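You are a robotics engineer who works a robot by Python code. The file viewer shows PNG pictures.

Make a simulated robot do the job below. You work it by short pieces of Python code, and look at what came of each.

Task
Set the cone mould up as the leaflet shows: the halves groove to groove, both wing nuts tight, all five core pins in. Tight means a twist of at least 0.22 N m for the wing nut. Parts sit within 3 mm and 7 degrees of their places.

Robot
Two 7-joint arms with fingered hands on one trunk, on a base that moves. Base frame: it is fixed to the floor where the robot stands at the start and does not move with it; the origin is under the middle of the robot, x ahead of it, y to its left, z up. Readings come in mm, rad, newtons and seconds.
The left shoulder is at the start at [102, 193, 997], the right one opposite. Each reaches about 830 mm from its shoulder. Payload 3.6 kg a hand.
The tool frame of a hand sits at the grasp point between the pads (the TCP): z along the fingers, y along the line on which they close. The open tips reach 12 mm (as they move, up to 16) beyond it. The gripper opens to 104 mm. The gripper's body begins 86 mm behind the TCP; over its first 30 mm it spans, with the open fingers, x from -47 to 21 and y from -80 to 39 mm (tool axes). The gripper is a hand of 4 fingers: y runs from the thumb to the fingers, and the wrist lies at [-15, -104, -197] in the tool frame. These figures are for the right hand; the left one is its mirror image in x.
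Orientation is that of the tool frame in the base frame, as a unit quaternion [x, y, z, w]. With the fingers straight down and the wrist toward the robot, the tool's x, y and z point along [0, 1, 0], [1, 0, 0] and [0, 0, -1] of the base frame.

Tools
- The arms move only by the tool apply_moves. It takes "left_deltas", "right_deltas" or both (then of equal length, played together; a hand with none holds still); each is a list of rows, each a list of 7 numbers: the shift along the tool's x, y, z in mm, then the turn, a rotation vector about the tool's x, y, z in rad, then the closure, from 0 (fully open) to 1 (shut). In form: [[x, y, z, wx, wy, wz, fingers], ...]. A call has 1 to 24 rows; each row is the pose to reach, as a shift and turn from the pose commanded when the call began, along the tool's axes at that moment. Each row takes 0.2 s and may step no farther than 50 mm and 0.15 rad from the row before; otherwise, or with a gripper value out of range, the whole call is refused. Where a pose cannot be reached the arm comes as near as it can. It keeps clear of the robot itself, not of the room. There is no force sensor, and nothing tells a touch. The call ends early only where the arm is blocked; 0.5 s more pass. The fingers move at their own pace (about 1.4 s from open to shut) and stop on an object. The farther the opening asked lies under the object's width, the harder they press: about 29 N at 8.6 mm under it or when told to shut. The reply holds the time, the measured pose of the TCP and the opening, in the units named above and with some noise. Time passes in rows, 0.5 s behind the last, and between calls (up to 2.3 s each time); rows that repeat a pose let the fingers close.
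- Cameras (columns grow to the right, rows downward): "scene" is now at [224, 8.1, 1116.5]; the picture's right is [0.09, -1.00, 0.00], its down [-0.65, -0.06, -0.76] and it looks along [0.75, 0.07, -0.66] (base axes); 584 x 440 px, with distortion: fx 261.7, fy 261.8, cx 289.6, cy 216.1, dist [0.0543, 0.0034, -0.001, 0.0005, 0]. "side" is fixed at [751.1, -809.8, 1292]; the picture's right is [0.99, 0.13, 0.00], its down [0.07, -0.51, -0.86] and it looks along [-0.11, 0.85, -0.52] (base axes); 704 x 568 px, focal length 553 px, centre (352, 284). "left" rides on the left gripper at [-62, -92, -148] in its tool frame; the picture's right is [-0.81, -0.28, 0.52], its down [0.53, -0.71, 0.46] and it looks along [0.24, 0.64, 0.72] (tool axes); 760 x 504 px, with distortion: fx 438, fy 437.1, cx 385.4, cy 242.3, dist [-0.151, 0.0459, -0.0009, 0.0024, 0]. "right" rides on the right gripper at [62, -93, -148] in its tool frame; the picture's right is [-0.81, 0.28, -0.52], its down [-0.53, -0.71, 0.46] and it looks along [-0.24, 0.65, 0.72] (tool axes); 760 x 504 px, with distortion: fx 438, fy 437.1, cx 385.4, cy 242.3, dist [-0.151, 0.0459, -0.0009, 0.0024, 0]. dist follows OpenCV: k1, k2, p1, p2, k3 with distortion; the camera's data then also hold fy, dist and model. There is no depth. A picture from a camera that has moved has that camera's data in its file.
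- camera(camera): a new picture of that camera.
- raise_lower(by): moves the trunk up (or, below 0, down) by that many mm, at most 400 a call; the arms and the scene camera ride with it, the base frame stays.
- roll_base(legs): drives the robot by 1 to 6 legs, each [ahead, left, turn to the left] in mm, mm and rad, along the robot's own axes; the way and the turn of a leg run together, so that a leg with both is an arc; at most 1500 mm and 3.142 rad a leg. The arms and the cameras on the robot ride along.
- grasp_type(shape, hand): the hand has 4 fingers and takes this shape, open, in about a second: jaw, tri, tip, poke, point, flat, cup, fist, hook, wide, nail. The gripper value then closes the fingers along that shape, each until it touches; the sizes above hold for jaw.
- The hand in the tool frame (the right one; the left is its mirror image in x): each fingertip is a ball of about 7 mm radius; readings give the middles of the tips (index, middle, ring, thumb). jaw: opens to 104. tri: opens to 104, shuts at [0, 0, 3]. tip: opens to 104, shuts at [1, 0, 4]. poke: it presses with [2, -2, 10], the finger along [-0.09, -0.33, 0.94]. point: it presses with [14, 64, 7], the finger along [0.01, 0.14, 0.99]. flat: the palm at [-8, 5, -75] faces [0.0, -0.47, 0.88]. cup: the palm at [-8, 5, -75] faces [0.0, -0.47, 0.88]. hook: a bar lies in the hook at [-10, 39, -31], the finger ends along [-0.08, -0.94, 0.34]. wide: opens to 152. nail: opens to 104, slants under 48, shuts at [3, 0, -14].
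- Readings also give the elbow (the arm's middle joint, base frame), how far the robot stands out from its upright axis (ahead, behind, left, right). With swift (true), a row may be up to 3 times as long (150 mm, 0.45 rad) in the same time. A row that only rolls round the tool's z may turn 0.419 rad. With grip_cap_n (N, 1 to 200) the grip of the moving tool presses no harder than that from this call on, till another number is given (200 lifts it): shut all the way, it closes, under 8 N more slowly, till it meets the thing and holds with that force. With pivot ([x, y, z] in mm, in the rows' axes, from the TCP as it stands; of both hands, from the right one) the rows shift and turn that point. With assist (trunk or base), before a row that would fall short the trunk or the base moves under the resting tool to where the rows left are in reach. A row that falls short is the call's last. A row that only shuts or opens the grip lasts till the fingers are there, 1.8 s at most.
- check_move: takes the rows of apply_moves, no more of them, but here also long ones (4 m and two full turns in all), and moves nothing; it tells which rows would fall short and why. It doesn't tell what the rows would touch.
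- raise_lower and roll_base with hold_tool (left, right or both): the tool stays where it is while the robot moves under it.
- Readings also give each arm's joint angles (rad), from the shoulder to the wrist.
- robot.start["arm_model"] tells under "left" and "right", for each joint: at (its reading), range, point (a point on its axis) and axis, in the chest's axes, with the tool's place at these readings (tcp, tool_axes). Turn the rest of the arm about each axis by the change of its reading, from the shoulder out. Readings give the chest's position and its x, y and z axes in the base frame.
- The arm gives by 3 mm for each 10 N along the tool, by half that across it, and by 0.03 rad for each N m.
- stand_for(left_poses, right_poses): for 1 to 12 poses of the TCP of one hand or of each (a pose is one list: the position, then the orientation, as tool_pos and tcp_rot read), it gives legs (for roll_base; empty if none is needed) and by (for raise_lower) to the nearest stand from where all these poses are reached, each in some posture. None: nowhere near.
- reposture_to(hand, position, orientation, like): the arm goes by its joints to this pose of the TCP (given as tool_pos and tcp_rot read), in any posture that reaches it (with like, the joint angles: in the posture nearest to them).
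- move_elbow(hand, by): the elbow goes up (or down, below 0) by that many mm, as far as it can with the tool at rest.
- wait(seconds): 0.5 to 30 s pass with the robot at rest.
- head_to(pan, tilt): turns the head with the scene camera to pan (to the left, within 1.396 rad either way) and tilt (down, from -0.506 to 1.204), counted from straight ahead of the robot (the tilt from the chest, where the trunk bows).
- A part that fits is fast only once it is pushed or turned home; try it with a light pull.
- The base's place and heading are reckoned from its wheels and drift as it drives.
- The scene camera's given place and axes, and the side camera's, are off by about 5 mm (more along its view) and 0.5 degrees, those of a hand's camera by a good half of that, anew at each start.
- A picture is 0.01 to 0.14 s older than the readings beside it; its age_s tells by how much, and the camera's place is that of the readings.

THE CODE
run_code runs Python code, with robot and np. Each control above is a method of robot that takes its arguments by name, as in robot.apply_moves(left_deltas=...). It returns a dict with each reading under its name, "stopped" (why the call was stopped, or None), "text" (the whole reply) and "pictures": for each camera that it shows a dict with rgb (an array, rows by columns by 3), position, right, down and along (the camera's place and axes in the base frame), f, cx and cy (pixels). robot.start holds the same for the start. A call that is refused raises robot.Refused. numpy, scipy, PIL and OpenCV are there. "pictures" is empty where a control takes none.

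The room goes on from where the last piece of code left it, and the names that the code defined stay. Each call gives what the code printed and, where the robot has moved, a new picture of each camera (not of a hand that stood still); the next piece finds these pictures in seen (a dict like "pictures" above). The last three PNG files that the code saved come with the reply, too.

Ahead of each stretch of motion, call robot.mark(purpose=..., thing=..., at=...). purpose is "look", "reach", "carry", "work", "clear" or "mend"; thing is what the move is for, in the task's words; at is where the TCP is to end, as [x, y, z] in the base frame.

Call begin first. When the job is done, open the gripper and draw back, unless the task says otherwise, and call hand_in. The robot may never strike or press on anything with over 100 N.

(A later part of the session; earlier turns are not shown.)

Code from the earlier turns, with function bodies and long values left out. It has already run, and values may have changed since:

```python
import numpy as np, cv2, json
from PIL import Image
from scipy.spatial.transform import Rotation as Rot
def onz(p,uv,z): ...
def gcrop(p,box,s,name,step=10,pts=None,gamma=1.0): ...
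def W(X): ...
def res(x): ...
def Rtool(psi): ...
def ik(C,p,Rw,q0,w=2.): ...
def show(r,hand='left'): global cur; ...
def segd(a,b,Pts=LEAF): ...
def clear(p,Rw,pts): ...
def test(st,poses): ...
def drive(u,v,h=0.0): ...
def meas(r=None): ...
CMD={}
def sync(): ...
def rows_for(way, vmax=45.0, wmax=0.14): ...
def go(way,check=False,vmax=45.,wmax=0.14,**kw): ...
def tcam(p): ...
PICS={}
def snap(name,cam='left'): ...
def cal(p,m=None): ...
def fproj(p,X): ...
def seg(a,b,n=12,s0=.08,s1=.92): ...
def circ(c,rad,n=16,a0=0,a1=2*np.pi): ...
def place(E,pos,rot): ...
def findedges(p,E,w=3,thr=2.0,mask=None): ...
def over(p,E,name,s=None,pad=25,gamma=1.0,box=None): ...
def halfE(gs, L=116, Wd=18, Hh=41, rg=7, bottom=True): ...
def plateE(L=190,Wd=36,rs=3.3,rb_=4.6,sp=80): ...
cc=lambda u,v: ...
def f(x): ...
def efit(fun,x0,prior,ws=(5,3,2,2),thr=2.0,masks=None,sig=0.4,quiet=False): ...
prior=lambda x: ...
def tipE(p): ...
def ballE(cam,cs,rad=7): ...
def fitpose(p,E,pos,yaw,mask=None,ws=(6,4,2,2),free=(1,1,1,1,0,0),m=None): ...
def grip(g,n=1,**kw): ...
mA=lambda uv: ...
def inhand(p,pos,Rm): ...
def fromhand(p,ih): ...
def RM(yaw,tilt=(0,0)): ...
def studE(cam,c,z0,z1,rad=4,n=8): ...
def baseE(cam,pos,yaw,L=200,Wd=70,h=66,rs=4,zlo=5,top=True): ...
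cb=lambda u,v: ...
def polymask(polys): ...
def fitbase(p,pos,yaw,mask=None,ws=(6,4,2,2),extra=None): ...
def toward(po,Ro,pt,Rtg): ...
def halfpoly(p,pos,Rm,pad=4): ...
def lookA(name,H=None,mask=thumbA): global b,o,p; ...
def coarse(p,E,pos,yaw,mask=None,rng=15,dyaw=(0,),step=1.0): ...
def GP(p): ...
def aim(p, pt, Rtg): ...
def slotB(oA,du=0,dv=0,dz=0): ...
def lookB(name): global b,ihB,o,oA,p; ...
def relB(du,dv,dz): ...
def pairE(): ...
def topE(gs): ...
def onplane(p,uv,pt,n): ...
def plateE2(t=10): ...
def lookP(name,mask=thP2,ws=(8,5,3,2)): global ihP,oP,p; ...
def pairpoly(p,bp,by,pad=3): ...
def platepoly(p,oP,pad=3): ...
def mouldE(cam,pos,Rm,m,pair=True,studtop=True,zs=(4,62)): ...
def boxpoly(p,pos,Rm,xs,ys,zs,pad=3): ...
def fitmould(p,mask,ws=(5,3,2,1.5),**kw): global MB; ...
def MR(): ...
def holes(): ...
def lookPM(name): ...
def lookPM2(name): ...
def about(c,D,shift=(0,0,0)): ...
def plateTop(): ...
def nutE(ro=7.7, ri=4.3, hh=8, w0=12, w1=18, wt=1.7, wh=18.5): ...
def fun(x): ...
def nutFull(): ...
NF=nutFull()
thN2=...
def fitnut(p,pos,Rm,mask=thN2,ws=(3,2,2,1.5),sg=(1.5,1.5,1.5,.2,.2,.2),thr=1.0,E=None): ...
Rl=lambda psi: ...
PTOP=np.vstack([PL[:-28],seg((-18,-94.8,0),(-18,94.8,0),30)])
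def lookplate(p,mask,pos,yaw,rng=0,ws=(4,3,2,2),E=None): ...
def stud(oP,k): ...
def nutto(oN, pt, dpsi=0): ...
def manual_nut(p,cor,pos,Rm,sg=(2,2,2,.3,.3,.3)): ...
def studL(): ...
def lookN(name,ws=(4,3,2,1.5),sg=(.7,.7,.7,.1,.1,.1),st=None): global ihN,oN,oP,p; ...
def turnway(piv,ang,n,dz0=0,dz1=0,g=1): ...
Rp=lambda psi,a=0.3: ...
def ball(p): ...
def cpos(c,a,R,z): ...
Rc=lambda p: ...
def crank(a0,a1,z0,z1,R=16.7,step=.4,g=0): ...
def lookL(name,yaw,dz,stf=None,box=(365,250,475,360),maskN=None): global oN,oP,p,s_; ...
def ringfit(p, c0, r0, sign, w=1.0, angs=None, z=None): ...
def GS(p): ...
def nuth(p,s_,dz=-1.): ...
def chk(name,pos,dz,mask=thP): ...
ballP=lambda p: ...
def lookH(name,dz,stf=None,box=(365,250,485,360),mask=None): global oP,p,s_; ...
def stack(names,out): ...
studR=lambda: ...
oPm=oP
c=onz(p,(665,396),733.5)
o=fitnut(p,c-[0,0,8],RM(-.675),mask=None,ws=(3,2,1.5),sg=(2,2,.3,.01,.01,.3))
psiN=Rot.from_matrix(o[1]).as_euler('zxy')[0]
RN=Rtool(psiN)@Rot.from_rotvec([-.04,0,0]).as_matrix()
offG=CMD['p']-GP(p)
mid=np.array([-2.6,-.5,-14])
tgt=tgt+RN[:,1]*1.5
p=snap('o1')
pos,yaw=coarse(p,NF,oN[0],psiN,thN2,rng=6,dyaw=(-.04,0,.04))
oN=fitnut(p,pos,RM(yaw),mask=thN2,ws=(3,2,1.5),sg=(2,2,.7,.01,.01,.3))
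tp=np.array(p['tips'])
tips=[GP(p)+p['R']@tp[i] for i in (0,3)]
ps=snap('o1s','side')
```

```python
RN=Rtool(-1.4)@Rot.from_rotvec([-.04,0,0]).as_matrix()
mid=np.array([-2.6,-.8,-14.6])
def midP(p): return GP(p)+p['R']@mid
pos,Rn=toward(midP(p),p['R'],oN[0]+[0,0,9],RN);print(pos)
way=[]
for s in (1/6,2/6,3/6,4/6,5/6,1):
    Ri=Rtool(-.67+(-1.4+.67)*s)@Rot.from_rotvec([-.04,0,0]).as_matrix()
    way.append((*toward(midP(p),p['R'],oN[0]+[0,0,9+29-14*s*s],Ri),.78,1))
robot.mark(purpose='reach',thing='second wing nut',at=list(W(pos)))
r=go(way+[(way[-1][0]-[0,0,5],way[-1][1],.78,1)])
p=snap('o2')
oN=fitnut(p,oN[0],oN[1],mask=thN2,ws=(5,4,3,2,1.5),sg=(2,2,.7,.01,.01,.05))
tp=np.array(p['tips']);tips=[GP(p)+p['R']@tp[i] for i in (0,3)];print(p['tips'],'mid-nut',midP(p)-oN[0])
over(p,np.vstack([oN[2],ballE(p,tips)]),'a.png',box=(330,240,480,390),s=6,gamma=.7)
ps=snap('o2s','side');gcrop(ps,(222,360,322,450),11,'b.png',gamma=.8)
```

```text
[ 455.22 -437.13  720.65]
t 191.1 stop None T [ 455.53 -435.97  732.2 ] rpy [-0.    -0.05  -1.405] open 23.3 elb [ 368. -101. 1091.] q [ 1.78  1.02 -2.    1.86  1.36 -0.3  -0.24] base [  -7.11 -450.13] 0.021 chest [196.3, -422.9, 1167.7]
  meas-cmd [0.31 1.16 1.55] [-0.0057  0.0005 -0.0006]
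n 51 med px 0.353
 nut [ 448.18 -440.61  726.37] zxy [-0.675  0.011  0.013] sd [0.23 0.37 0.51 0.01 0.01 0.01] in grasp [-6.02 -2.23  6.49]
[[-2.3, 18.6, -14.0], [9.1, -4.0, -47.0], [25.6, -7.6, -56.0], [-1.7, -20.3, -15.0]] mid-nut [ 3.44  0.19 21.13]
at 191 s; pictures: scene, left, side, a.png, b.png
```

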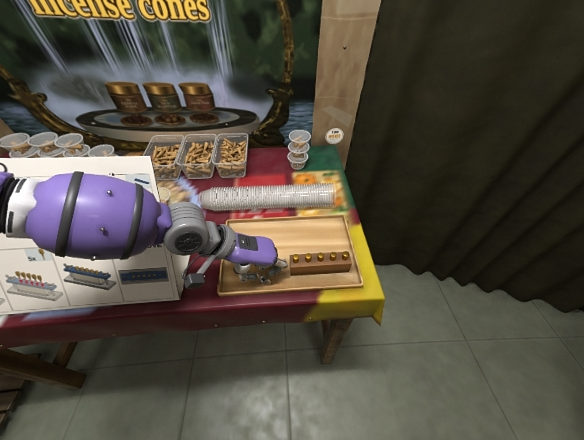

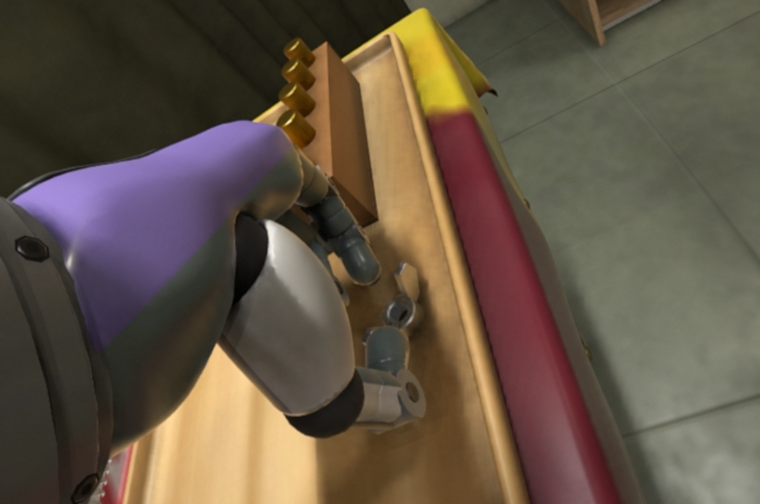

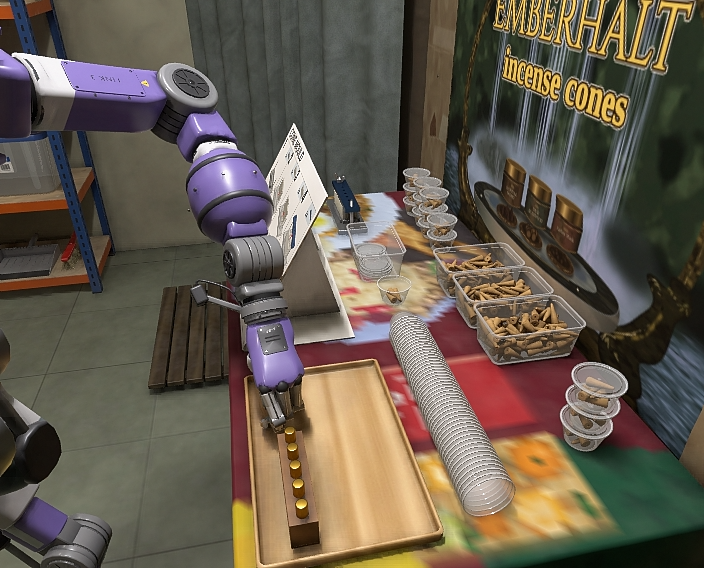

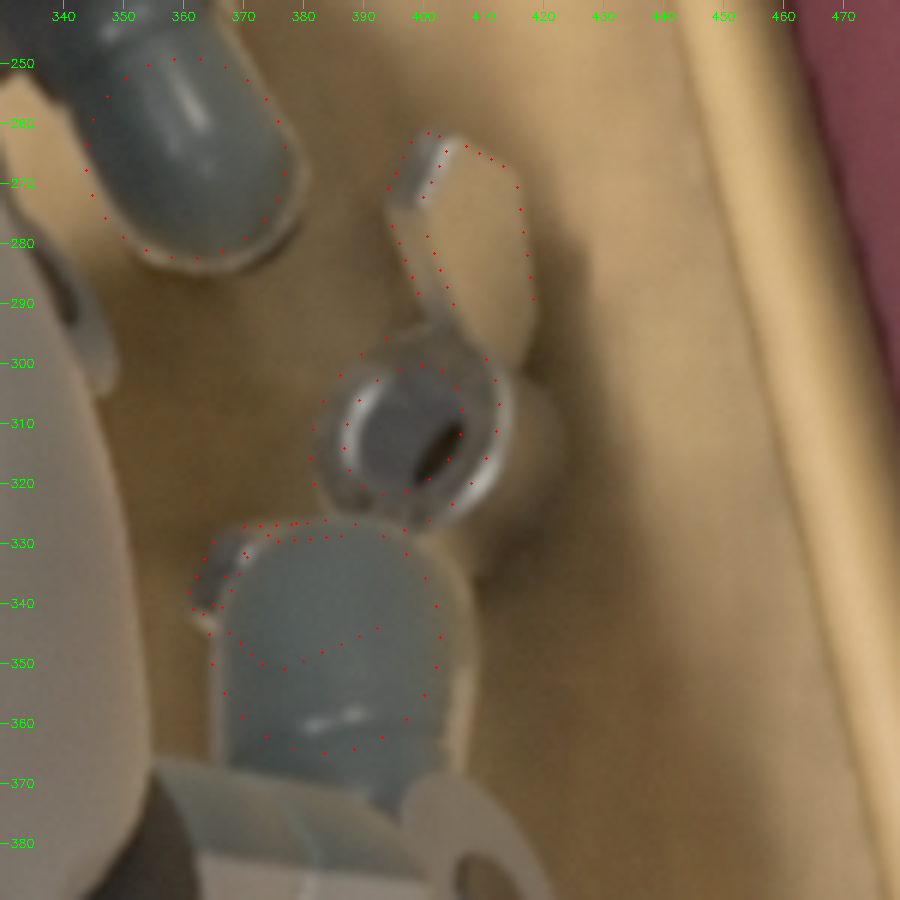

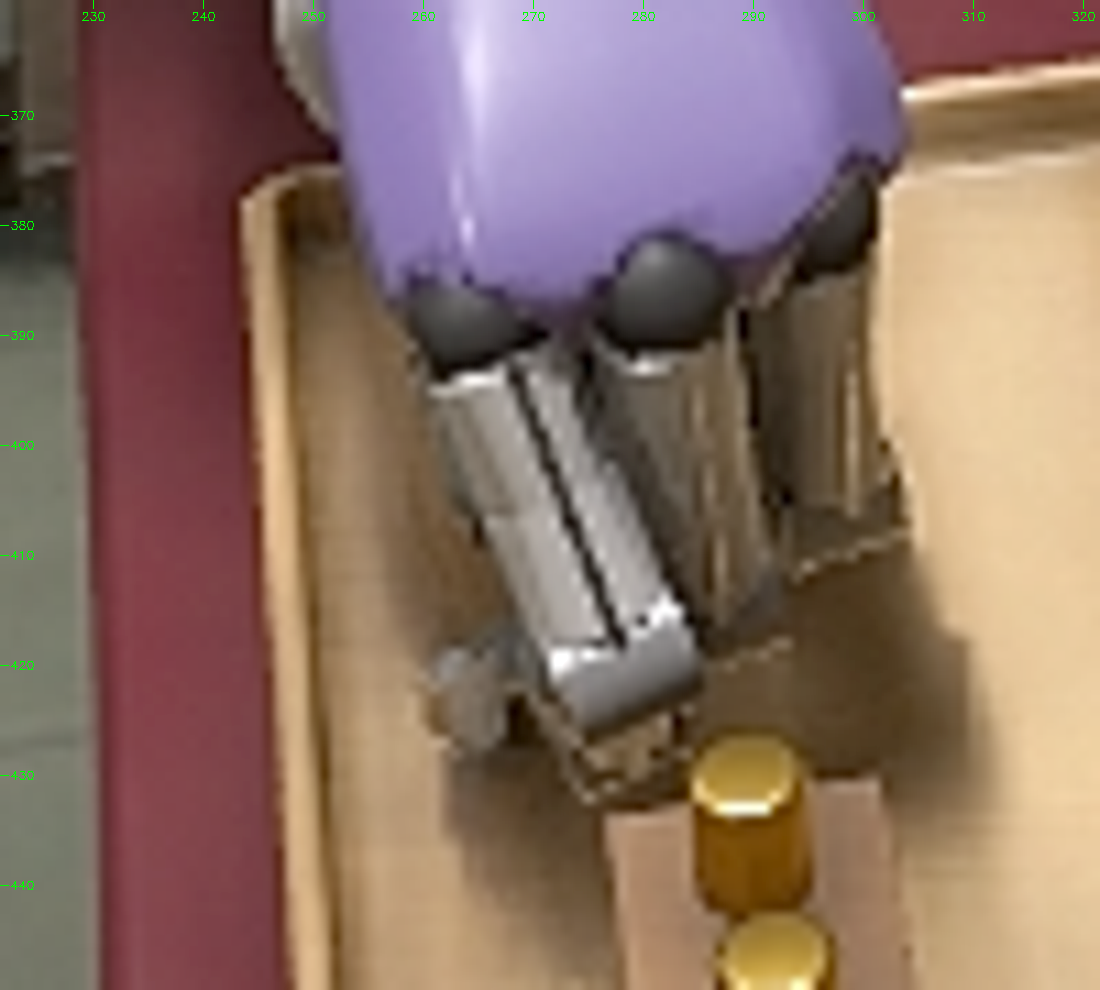

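```python
t1=CMD['p']+[-3.2,-.45,-12.9]
r=go([(t1+[0,0,8],CMD['R'],.78,1),(t1,CMD['R'],.78,2)])
p=snap('o3')
oN=fitnut(p,oN[0],oN[1],mask=thN2,ws=(4,3,2,1.5),sg=(2,2,.5,.01,.01,.05))
tp=np.array(p['tips']);tips=[GP(p)+p['R']@tp[i] for i in (0,3)];print(p['tips'],'mid-nut',midP(p)-oN[0])
over(p,np.vstack([oN[2],ballE(p,tips)]),'x1.png',box=(330,240,450,380),s=7,gamma=.7)
gcrop(PICS['n3'],(330,240,450,380),7,'x2.png',gamma=.7);stack(['x1.png','x2.png'],'a.png')
```

```text
t 192.0 stop None T [ 450.82 -437.93  718.1 ] rpy [-0.002 -0.049 -1.406] open 23.1 elb [ 367. -104. 1083.] q [ 1.74  1.   -1.99  1.84  1.3  -0.28 -0.21] base [  -7.11 -450.13] 0.021 chest [196.4, -423.1, 1167.7]
  meas-cmd [-1.2  -0.35  0.35] [-0.0055  0.0025 -0.0011]
n 31 med px 0.217
 nut [ 447.69 -439.44  726.95] zxy [-0.657  0.013  0.003] sd [0.21 0.26 0.36 0.01 0.01 0.01] in grasp [-0.88 -2.12 -6.77]
[[-2.3, 18.6, -14.0], [9.1, -4.0, -47.0], [25.6, -7.6, -56.0], [-1.7, -20.3, -15.0]] mid-nut [-1.52 -1.21  7.89]
at 192 s; pictures: scene, left, side, x1.png, x2.png, a.png
```

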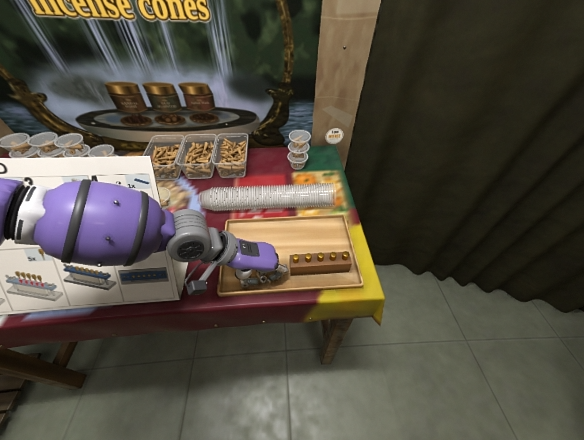

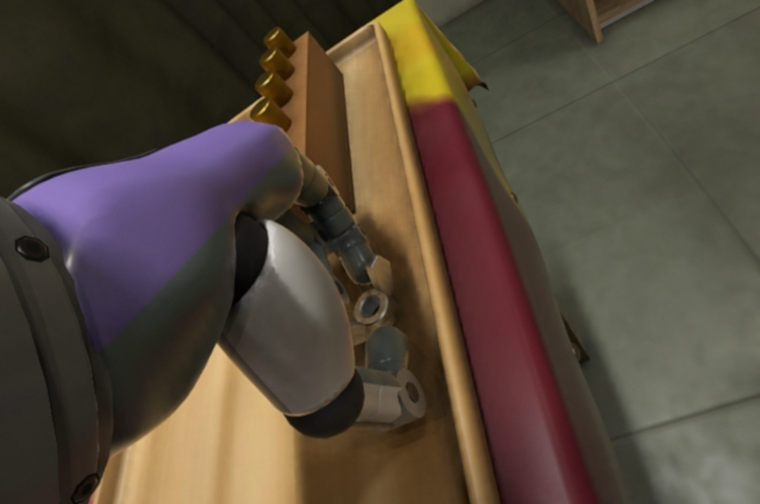

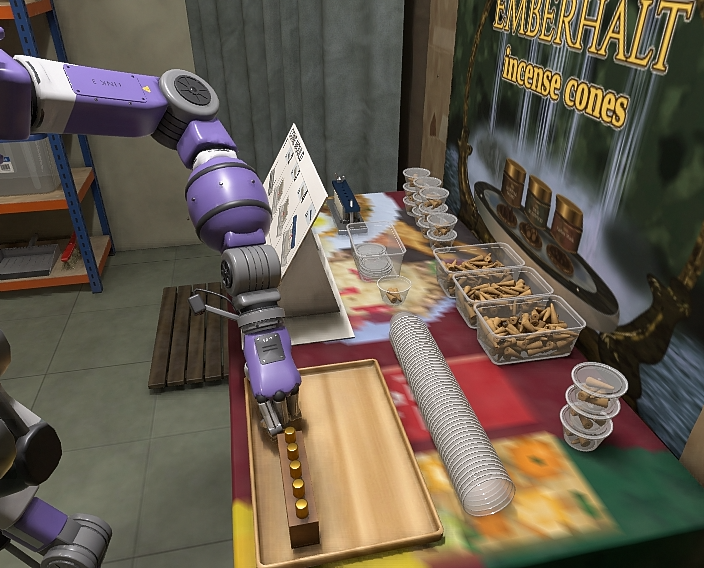

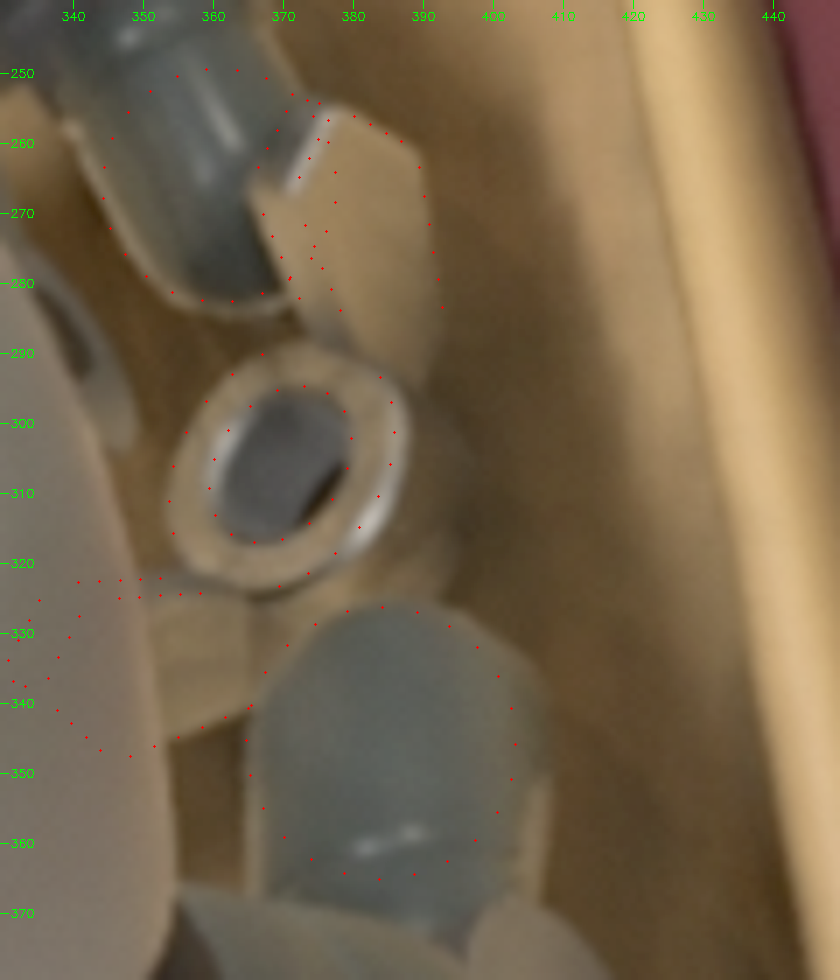

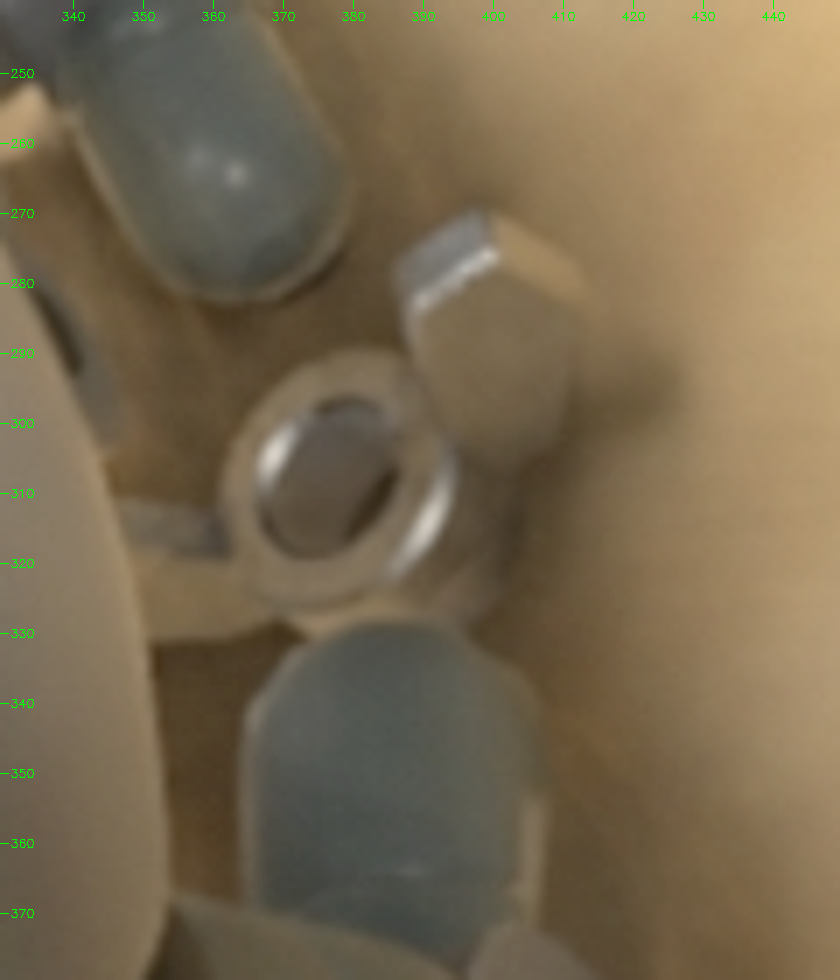

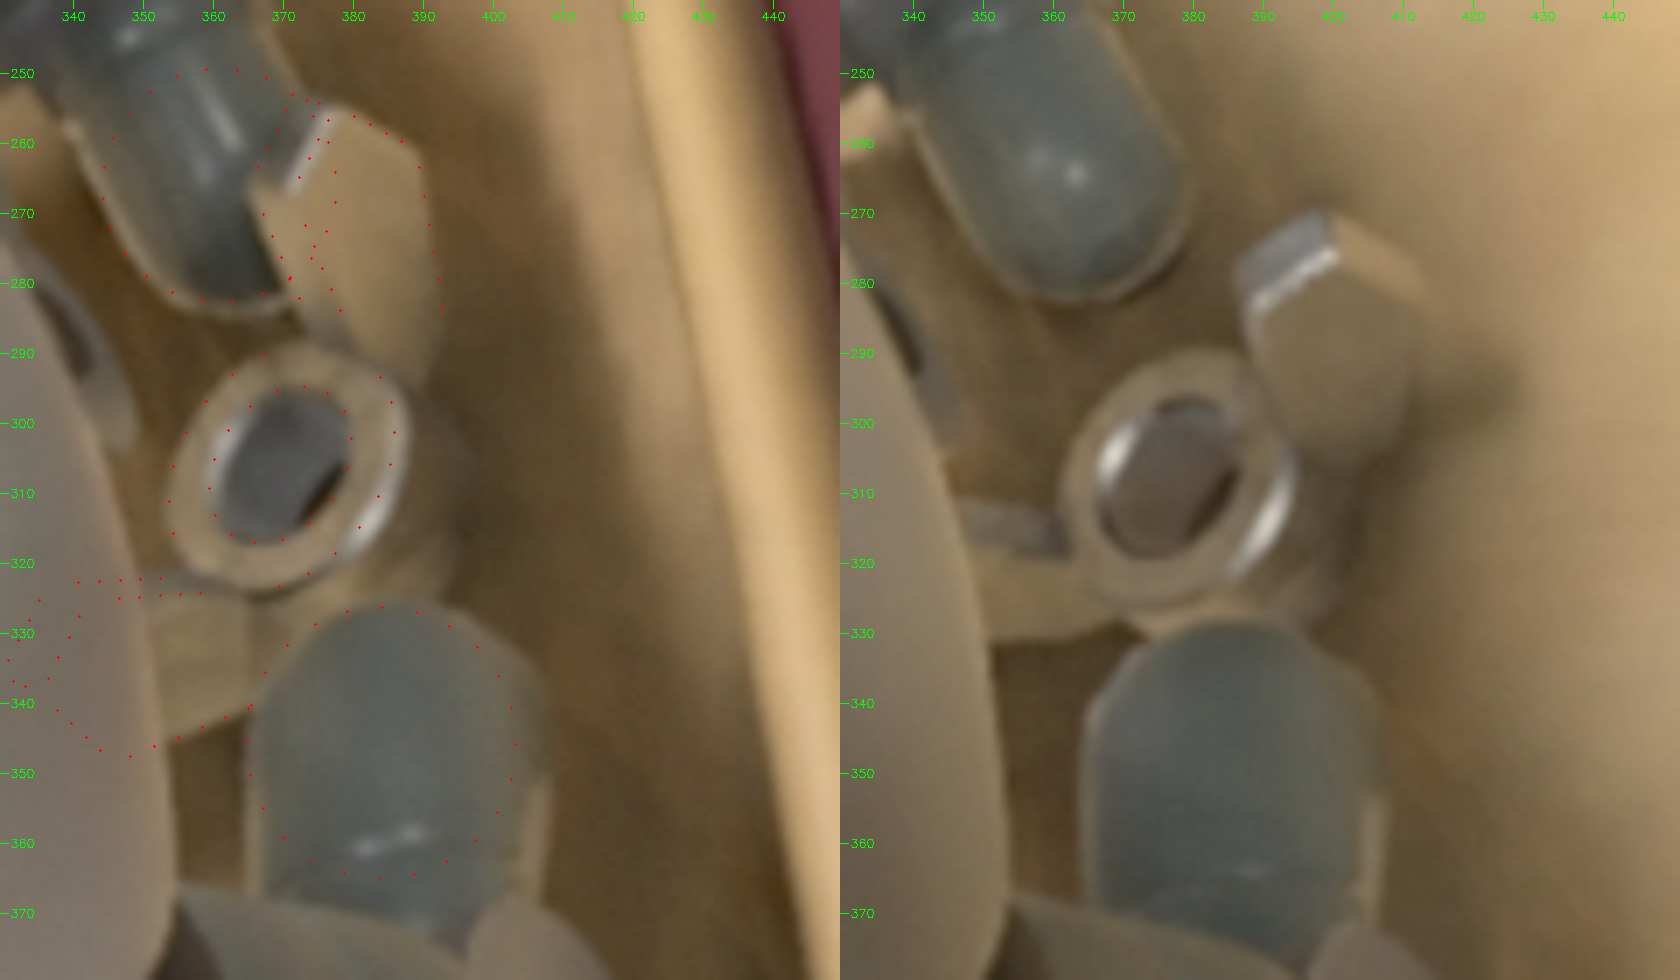

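```python
t1=CMD['p']+CMD['R'][:,0]*2.8+[0,0,.3]
r=go([(t1,CMD['R'],.78,1),(t1,CMD['R'],1.,1)],grip_cap_n=6)
p=snap('o4');print(p['tips']);gcrop(p,(330,240,450,380),7,'x1.png',gamma=.7)
ok=4<r['left_opening']<18
if ok:
    robot.mark(purpose='carry',thing='second wing nut',at=list(W((690,158,790))))
    r=go([(t1+[0,0,24],CMD['R'],1.,3)])
p=snap('o5');print(p['tips']);gcrop(p,(330,240,450,380),7,'x2.png',gamma=.7);stack(['x1.png','x2.png'],'a.png')
```

```text
t 193.5 stop None T [ 454.12 -437.28  717.6 ] rpy [-0.002 -0.047 -1.403] open 11.4 elb [ 369. -106. 1086.] q [ 1.75  1.   -2.    1.83  1.33 -0.28 -0.24] base [  -7.11 -450.13] 0.021 chest [196.4, -423.0, 1167.7]
  meas-cmd [-0.66 -0.16 -0.45] [-0.0036  0.0024  0.0013]
[[-4.4, 11.9, -14.1], [8.6, -4.2, -51.1], [25.4, -7.1, -59.9], [-2.6, -14.2, -14.5]]
t 194.6 stop None T [ 454.71 -438.02  741.9 ] rpy [ 0.    -0.048 -1.403] open 10.3 elb [ 368.  -97. 1095.] q [ 1.79  1.04 -1.98  1.9   1.34 -0.33 -0.22] base [  -7.11 -450.13] 0.021 chest [196.4, -423.0, 1167.7]
  meas-cmd [-0.07 -0.9  -0.15] [-0.0037  0.0004  0.0014]
[[-4.4, 11.9, -14.1], [8.3, -1.5, -58.4], [25.2, -3.6, -65.7], [-2.6, -14.2, -14.5]]
at 195 s; pictures: scene, left, side, x1.png, x2.png, a.png
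```

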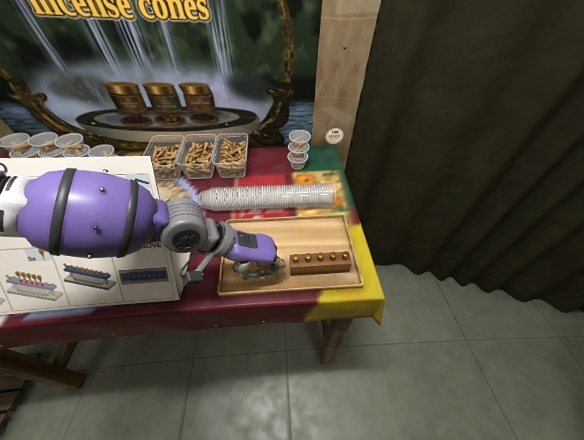

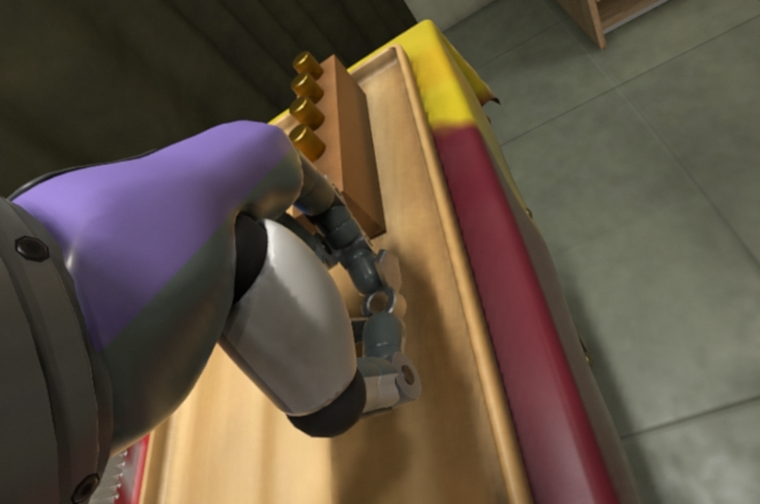

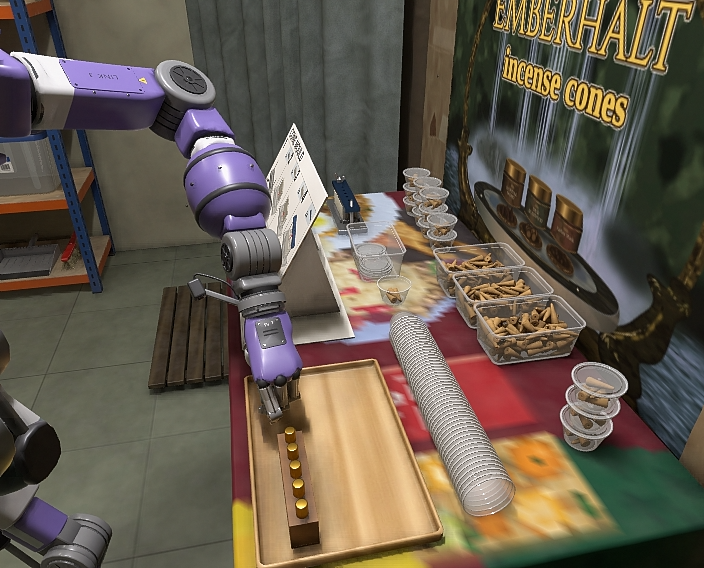

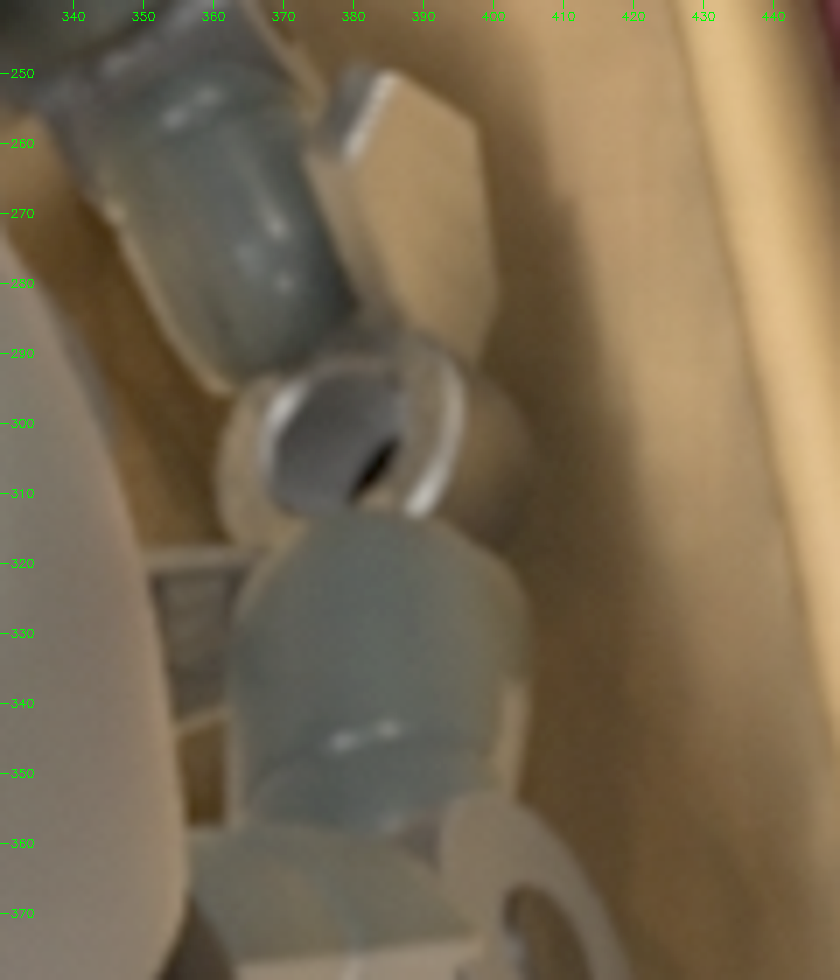

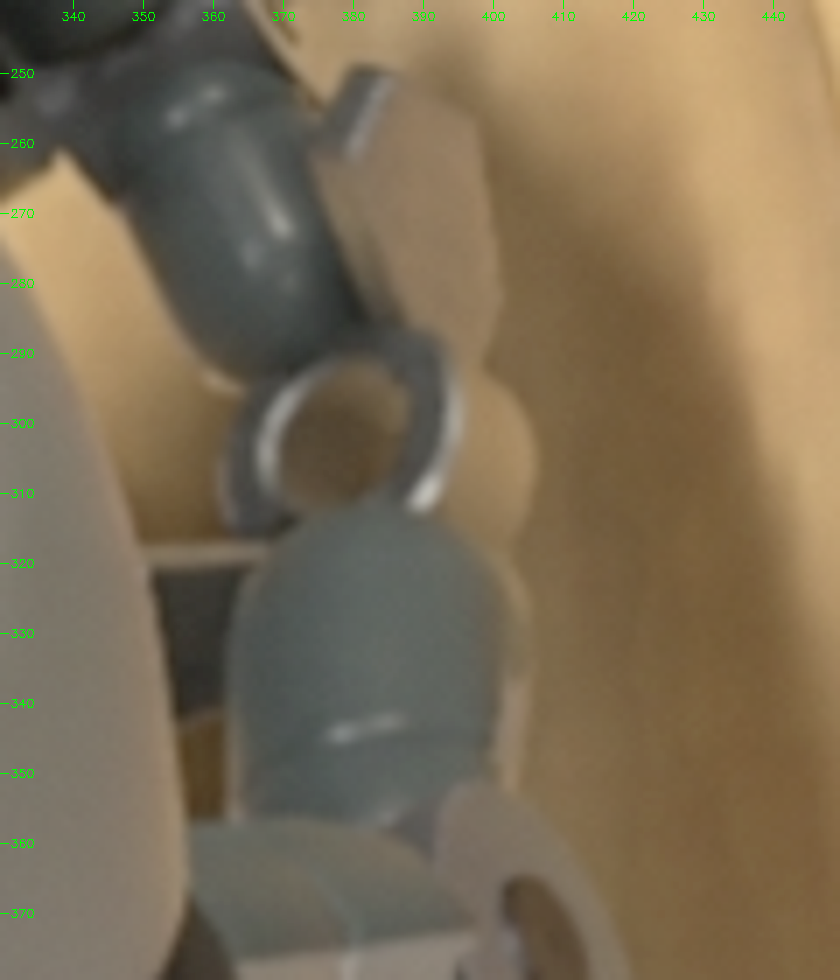

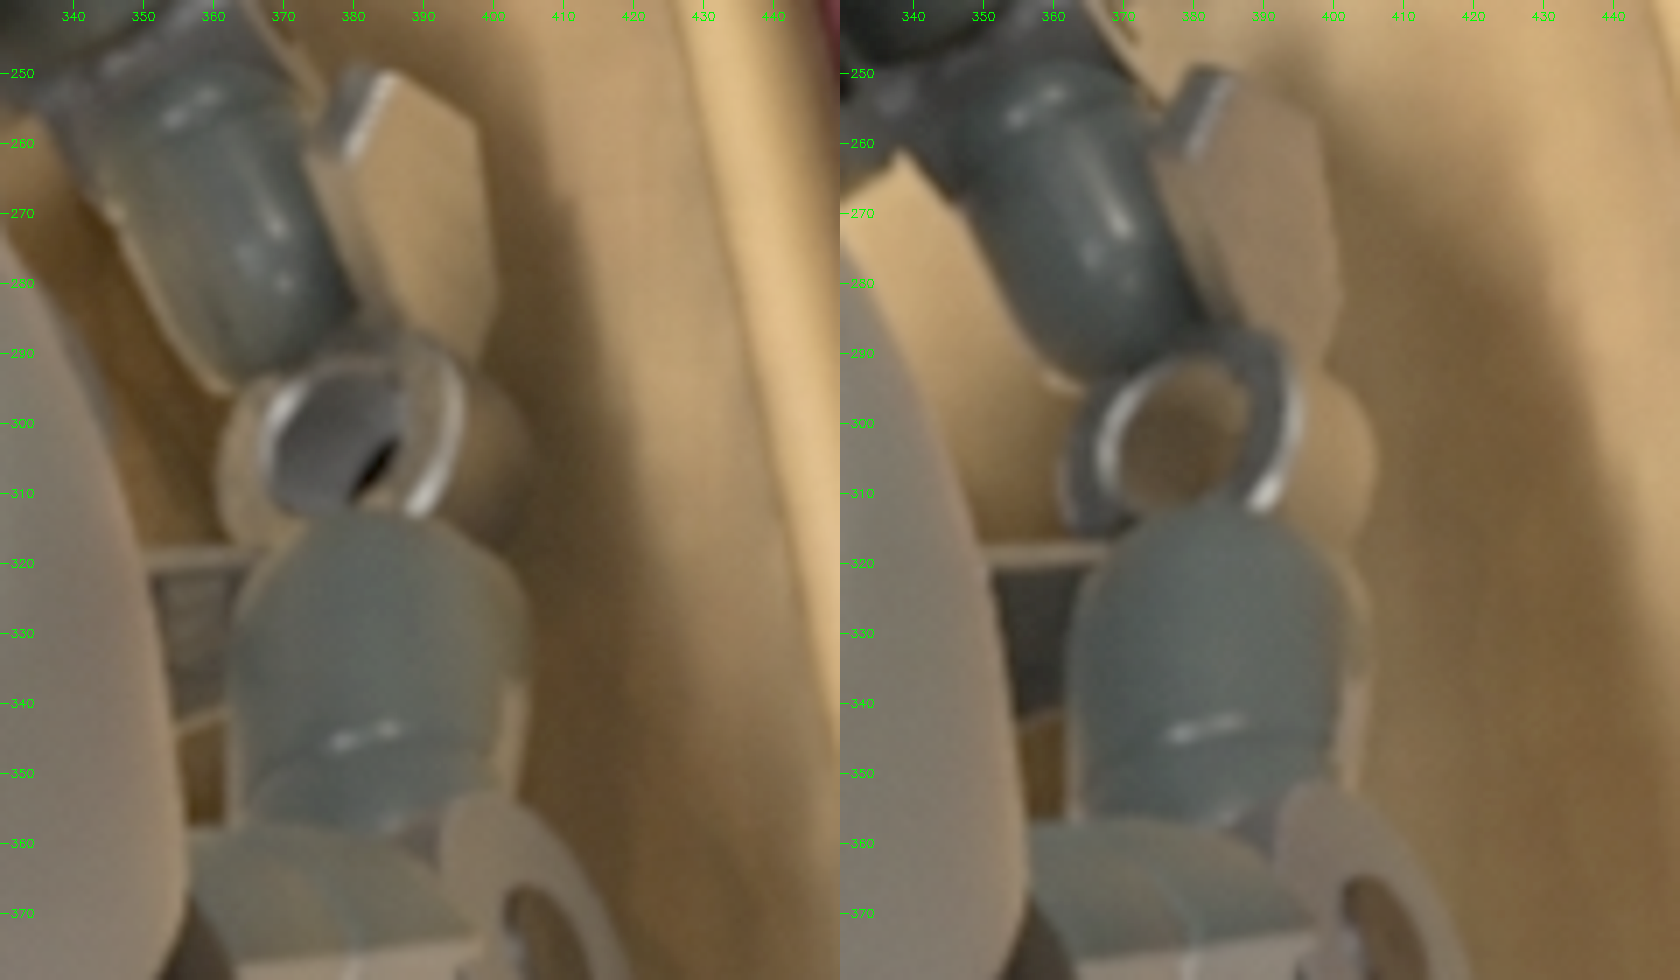

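```python
thO2=polymask([[(300,504),(300,150),(352,290),(352,320),(362,325),(375,312),(392,312),(408,325),(408,350),(425,375),(420,420),(340,440)]])
oN=fitnut(p,GP(p)+p['R']@[-3.6,-1.,-5.5],RM(-.66),mask=thO2,ws=(4,3,2,1.5),sg=(1.5,1.5,1.,.05,.05,.1));ihN=inhand(p,oN[0],oN[1])
over(p,oN[2],'a.png',box=(330,240,430,350),s=8,gamma=.7)
RN=Rtool(-.9)@Rot.from_rotvec([-.04,0,0]).as_matrix()
r=go([((470,-425,860),Rtool(-1.25)@Rot.from_rotvec([-.04,0,0]).as_matrix(),1),((560,-378,1040),RN,1)])
r=drive(130,150)
p=snap('o6')
gcrop(p,(330,240,430,350),8,'b.png',gamma=.7)
```

```text
n 63 med px 0.319
 nut [ 447.66 -438.84  749.94] zxy [-0.692  0.023  0.028] sd [0.23 0.34 0.44 0.01 0.01 0.01] in grasp [-5.1  -2.04 -6.85]
t 196.7 stop None T [ 559.14 -375.56 1040.6 ] rpy [-0.006 -0.045 -0.905] open 10.2 elb [ 327.  -51. 1191.] q [ 2.34  1.25 -1.66  1.94  1.64 -1.01  0.13] base [  -7.14 -450.22] 0.021 chest [196.6, -422.9, 1170.8]
  meas-cmd [-0.86  2.44  0.6 ] [-0.0074  0.002  -0.0054]
t 202.7 stop None T [ 709.61  223.   1039.5 ] rpy [-0.001 -0.045 -0.924] open 10.3 elb [ 485.  552. 1190.] q [ 2.34  1.25 -1.66  1.94  1.64 -1.01  0.13] base [139.66 166.67] -0.001 chest [135.2, 200.4, 1169.5]
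at 203 s; pictures: scene, right, left, side, a.png, b.png
```

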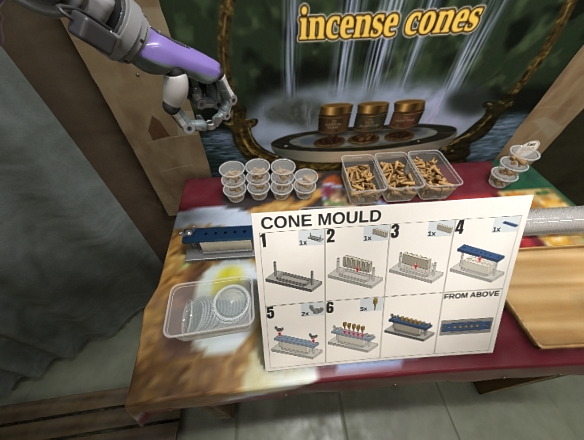

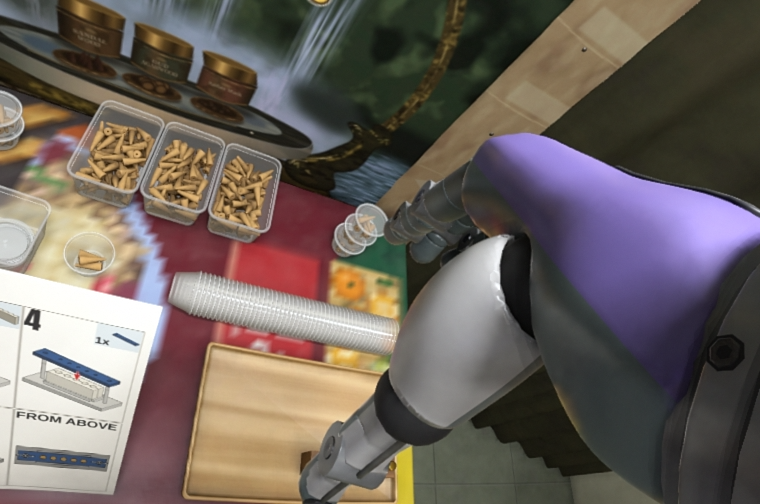

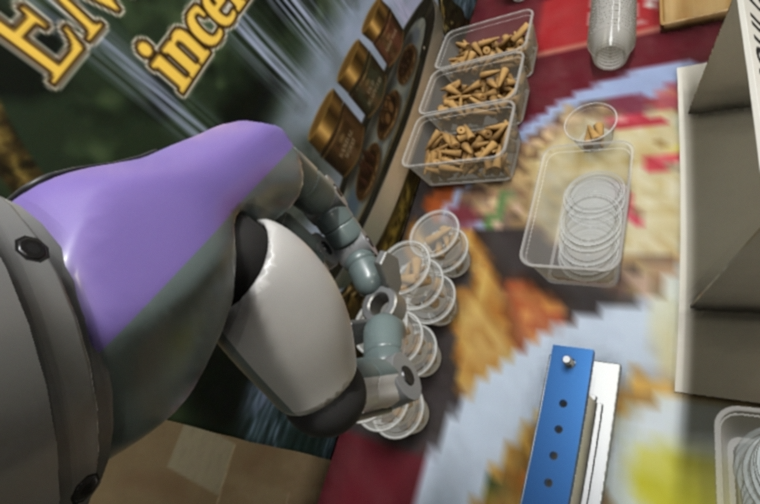

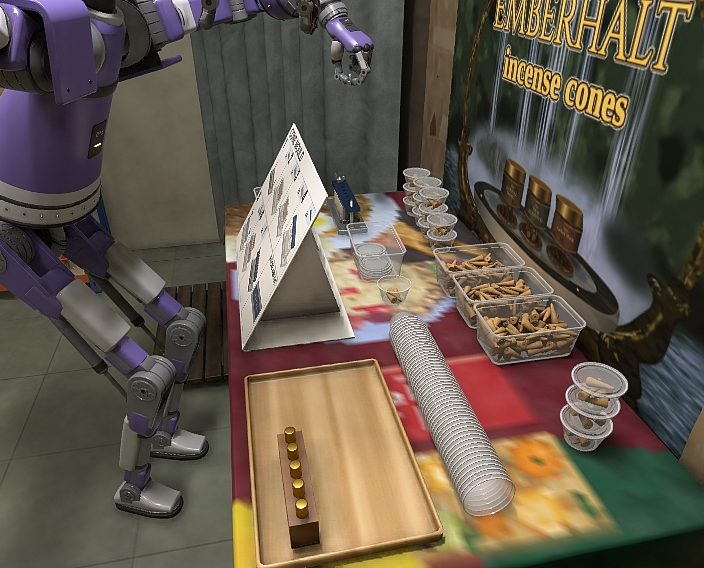

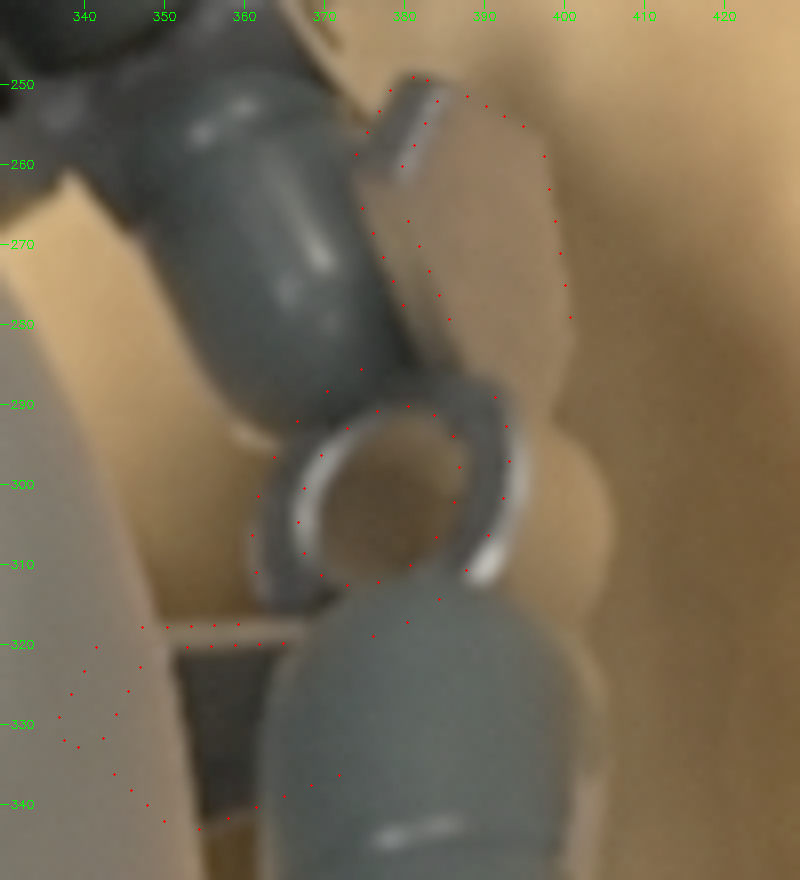

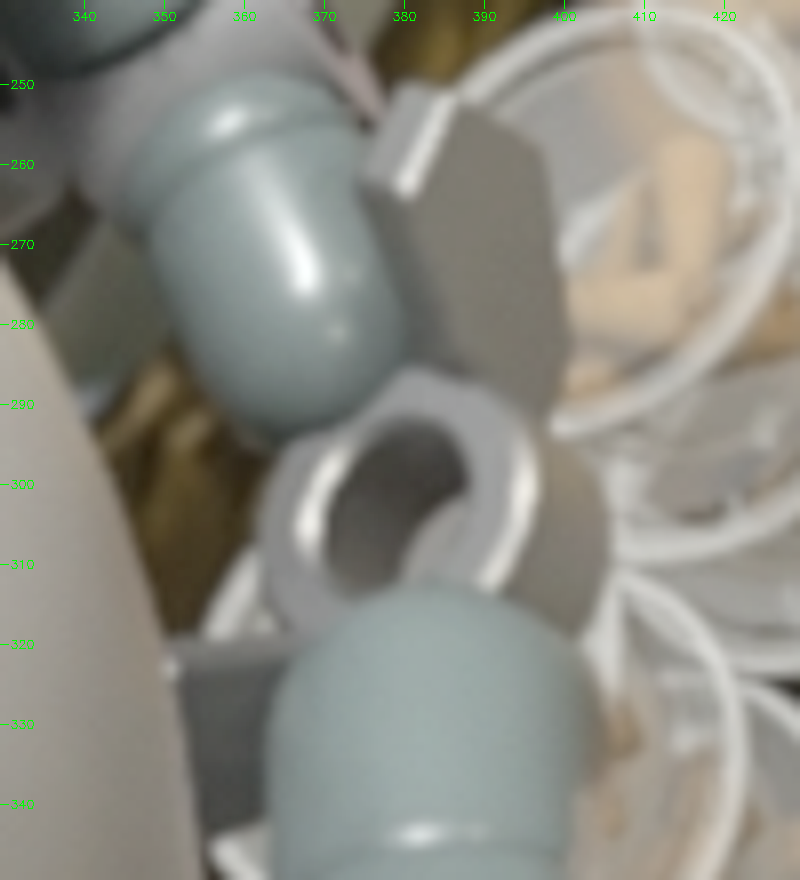

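```python
thH=polymask([[(0,170),(150,150),(250,115),(300,135),(400,245),(410,320),(425,375),(420,420),(340,440),(200,420),(110,460),(110,504),(0,504)]])
pos,yaw=coarse(p,PTOP,oPm[0],oPm[1],thH,rng=14,dyaw=(-.04,-.02,0,.02,.04))
oP=lookplate(p,thH,pos,yaw,ws=(4,3,2,2));print('stud R',studR())
oN=fitnut(p,*fromhand(p,ihN),mask=thO2,ws=(4,3,2,1.5),sg=(1.,1.,1.,.1,.1,.1));ihN=inhand(p,oN[0],oN[1])
over(p,oN[2],'a.png',box=(330,240,430,350),s=8,gamma=.7)
print('leaflet corner px',fproj(p,np.array([[567,157,991.]])))
sR=studR();sR[2]=800.9
t1,R1=nutto(oN,sR+[0,0,15]);print(t1,Rot.from_matrix(R1@Rtool(0).T).as_euler('xyz'))
go([(t1+[5,35,100],R1,1),(t1+[0,6,30],R1,1),(t1,R1,1)],check=True)
```

```text
coarse (np.float64(1395.0), np.float64(2.0), np.float64(2.0), 0)
n 86 med px 0.324
 pos [696.78 242.24 787.81] yaw -0.0284 tilt 0.0000 -0.0000 sd [0.166 0.108 0.656 0.002 0.    0.   ]
stud R [694.74 162.81 801.91]
n 50 med px 0.314
 nut [ 704.7   218.5  1049.32] zxy [-0.183  0.037  0.027] sd [0.33 0.2  0.4  0.02 0.01 0.01] in grasp [-5.05 -2.85 -7.04]
leaflet corner px [[788.   245.62]]
[699.91 166.95 806.05] [-0.   -0.09 -0.92]
7 every row is in reach
left fingertips at the last pose, as now bent (base frame): [[610.0, 379.0, 822.0], [603.0, 400.0, 866.0], [610.0, 414.0, 872.0], [590.0, 394.0, 821.0]]
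at 203 s; pictures: scene, side, a.png
```

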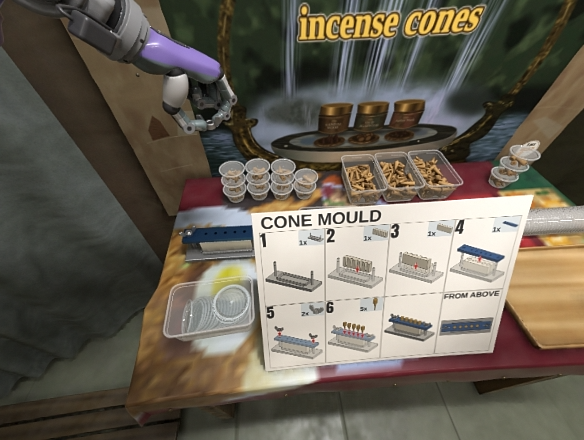

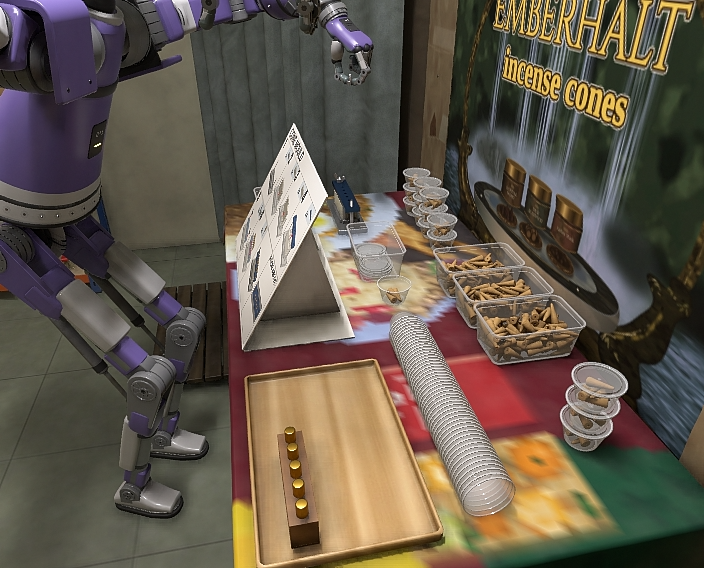

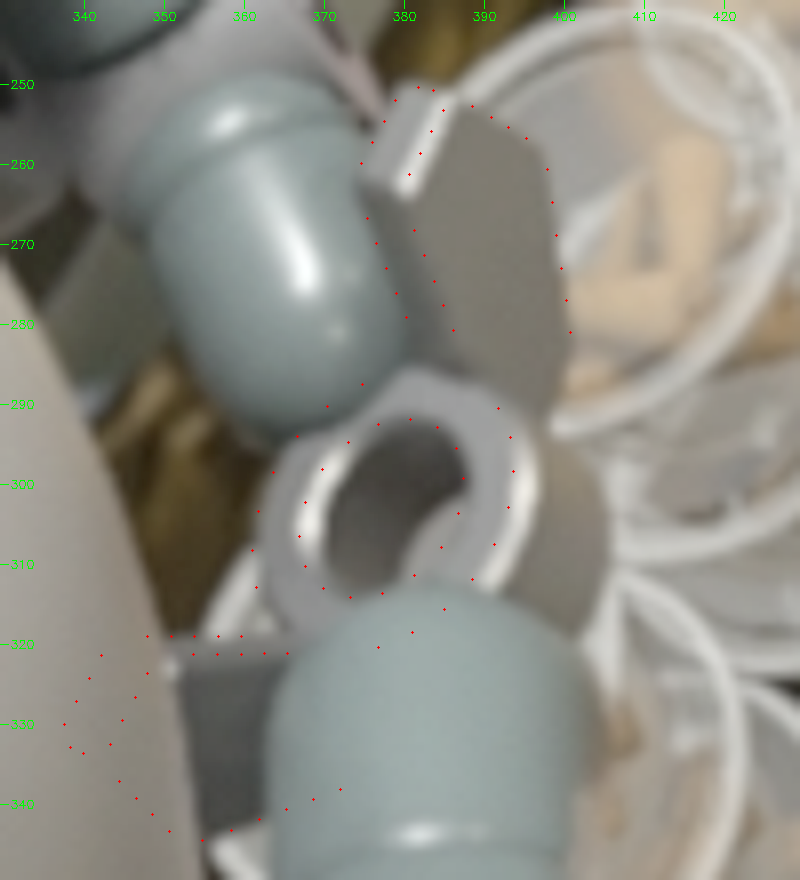

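```python
Db=RM(0,(-.018,-.02));oN=(oN[0],Db@oN[1]);ihN=inhand(p,*oN)
t1,R1=nutto(oN,sR+[0,0,14]);print(t1,Rot.from_matrix(R1@Rtool(0).T).as_euler('xyz'))
robot.mark(purpose='carry',thing='second wing nut',at=list(W(t1-[0,0,22])))
r=go([(t1+[5,35,100],R1,1),(t1+[0,6,30],R1,1,2),(t1,R1,1,2)])
p=snap('o7')
Image.fromarray(p['rgb']).resize((1520,1008),Image.BICUBIC).save('a.png')
```

```text
[699.71 167.12 805.03] [-0.01 -0.06 -0.92]
t 204.8 stop None T [698.95 167.62 807.5 ] rpy [-0.01  -0.065 -0.923] open 10.3 elb [ 522.  505. 1114.] q [ 1.85  1.05 -1.82  1.85  0.97 -0.51  0.53] base [139.6 166.8] -0.001 chest [133.4, 201.8, 1170.9]
  meas-cmd [-0.76  0.5   2.47] [-0.0029  0.0013  0.0007]
at 205 s; pictures: scene, left, side, a.png
```

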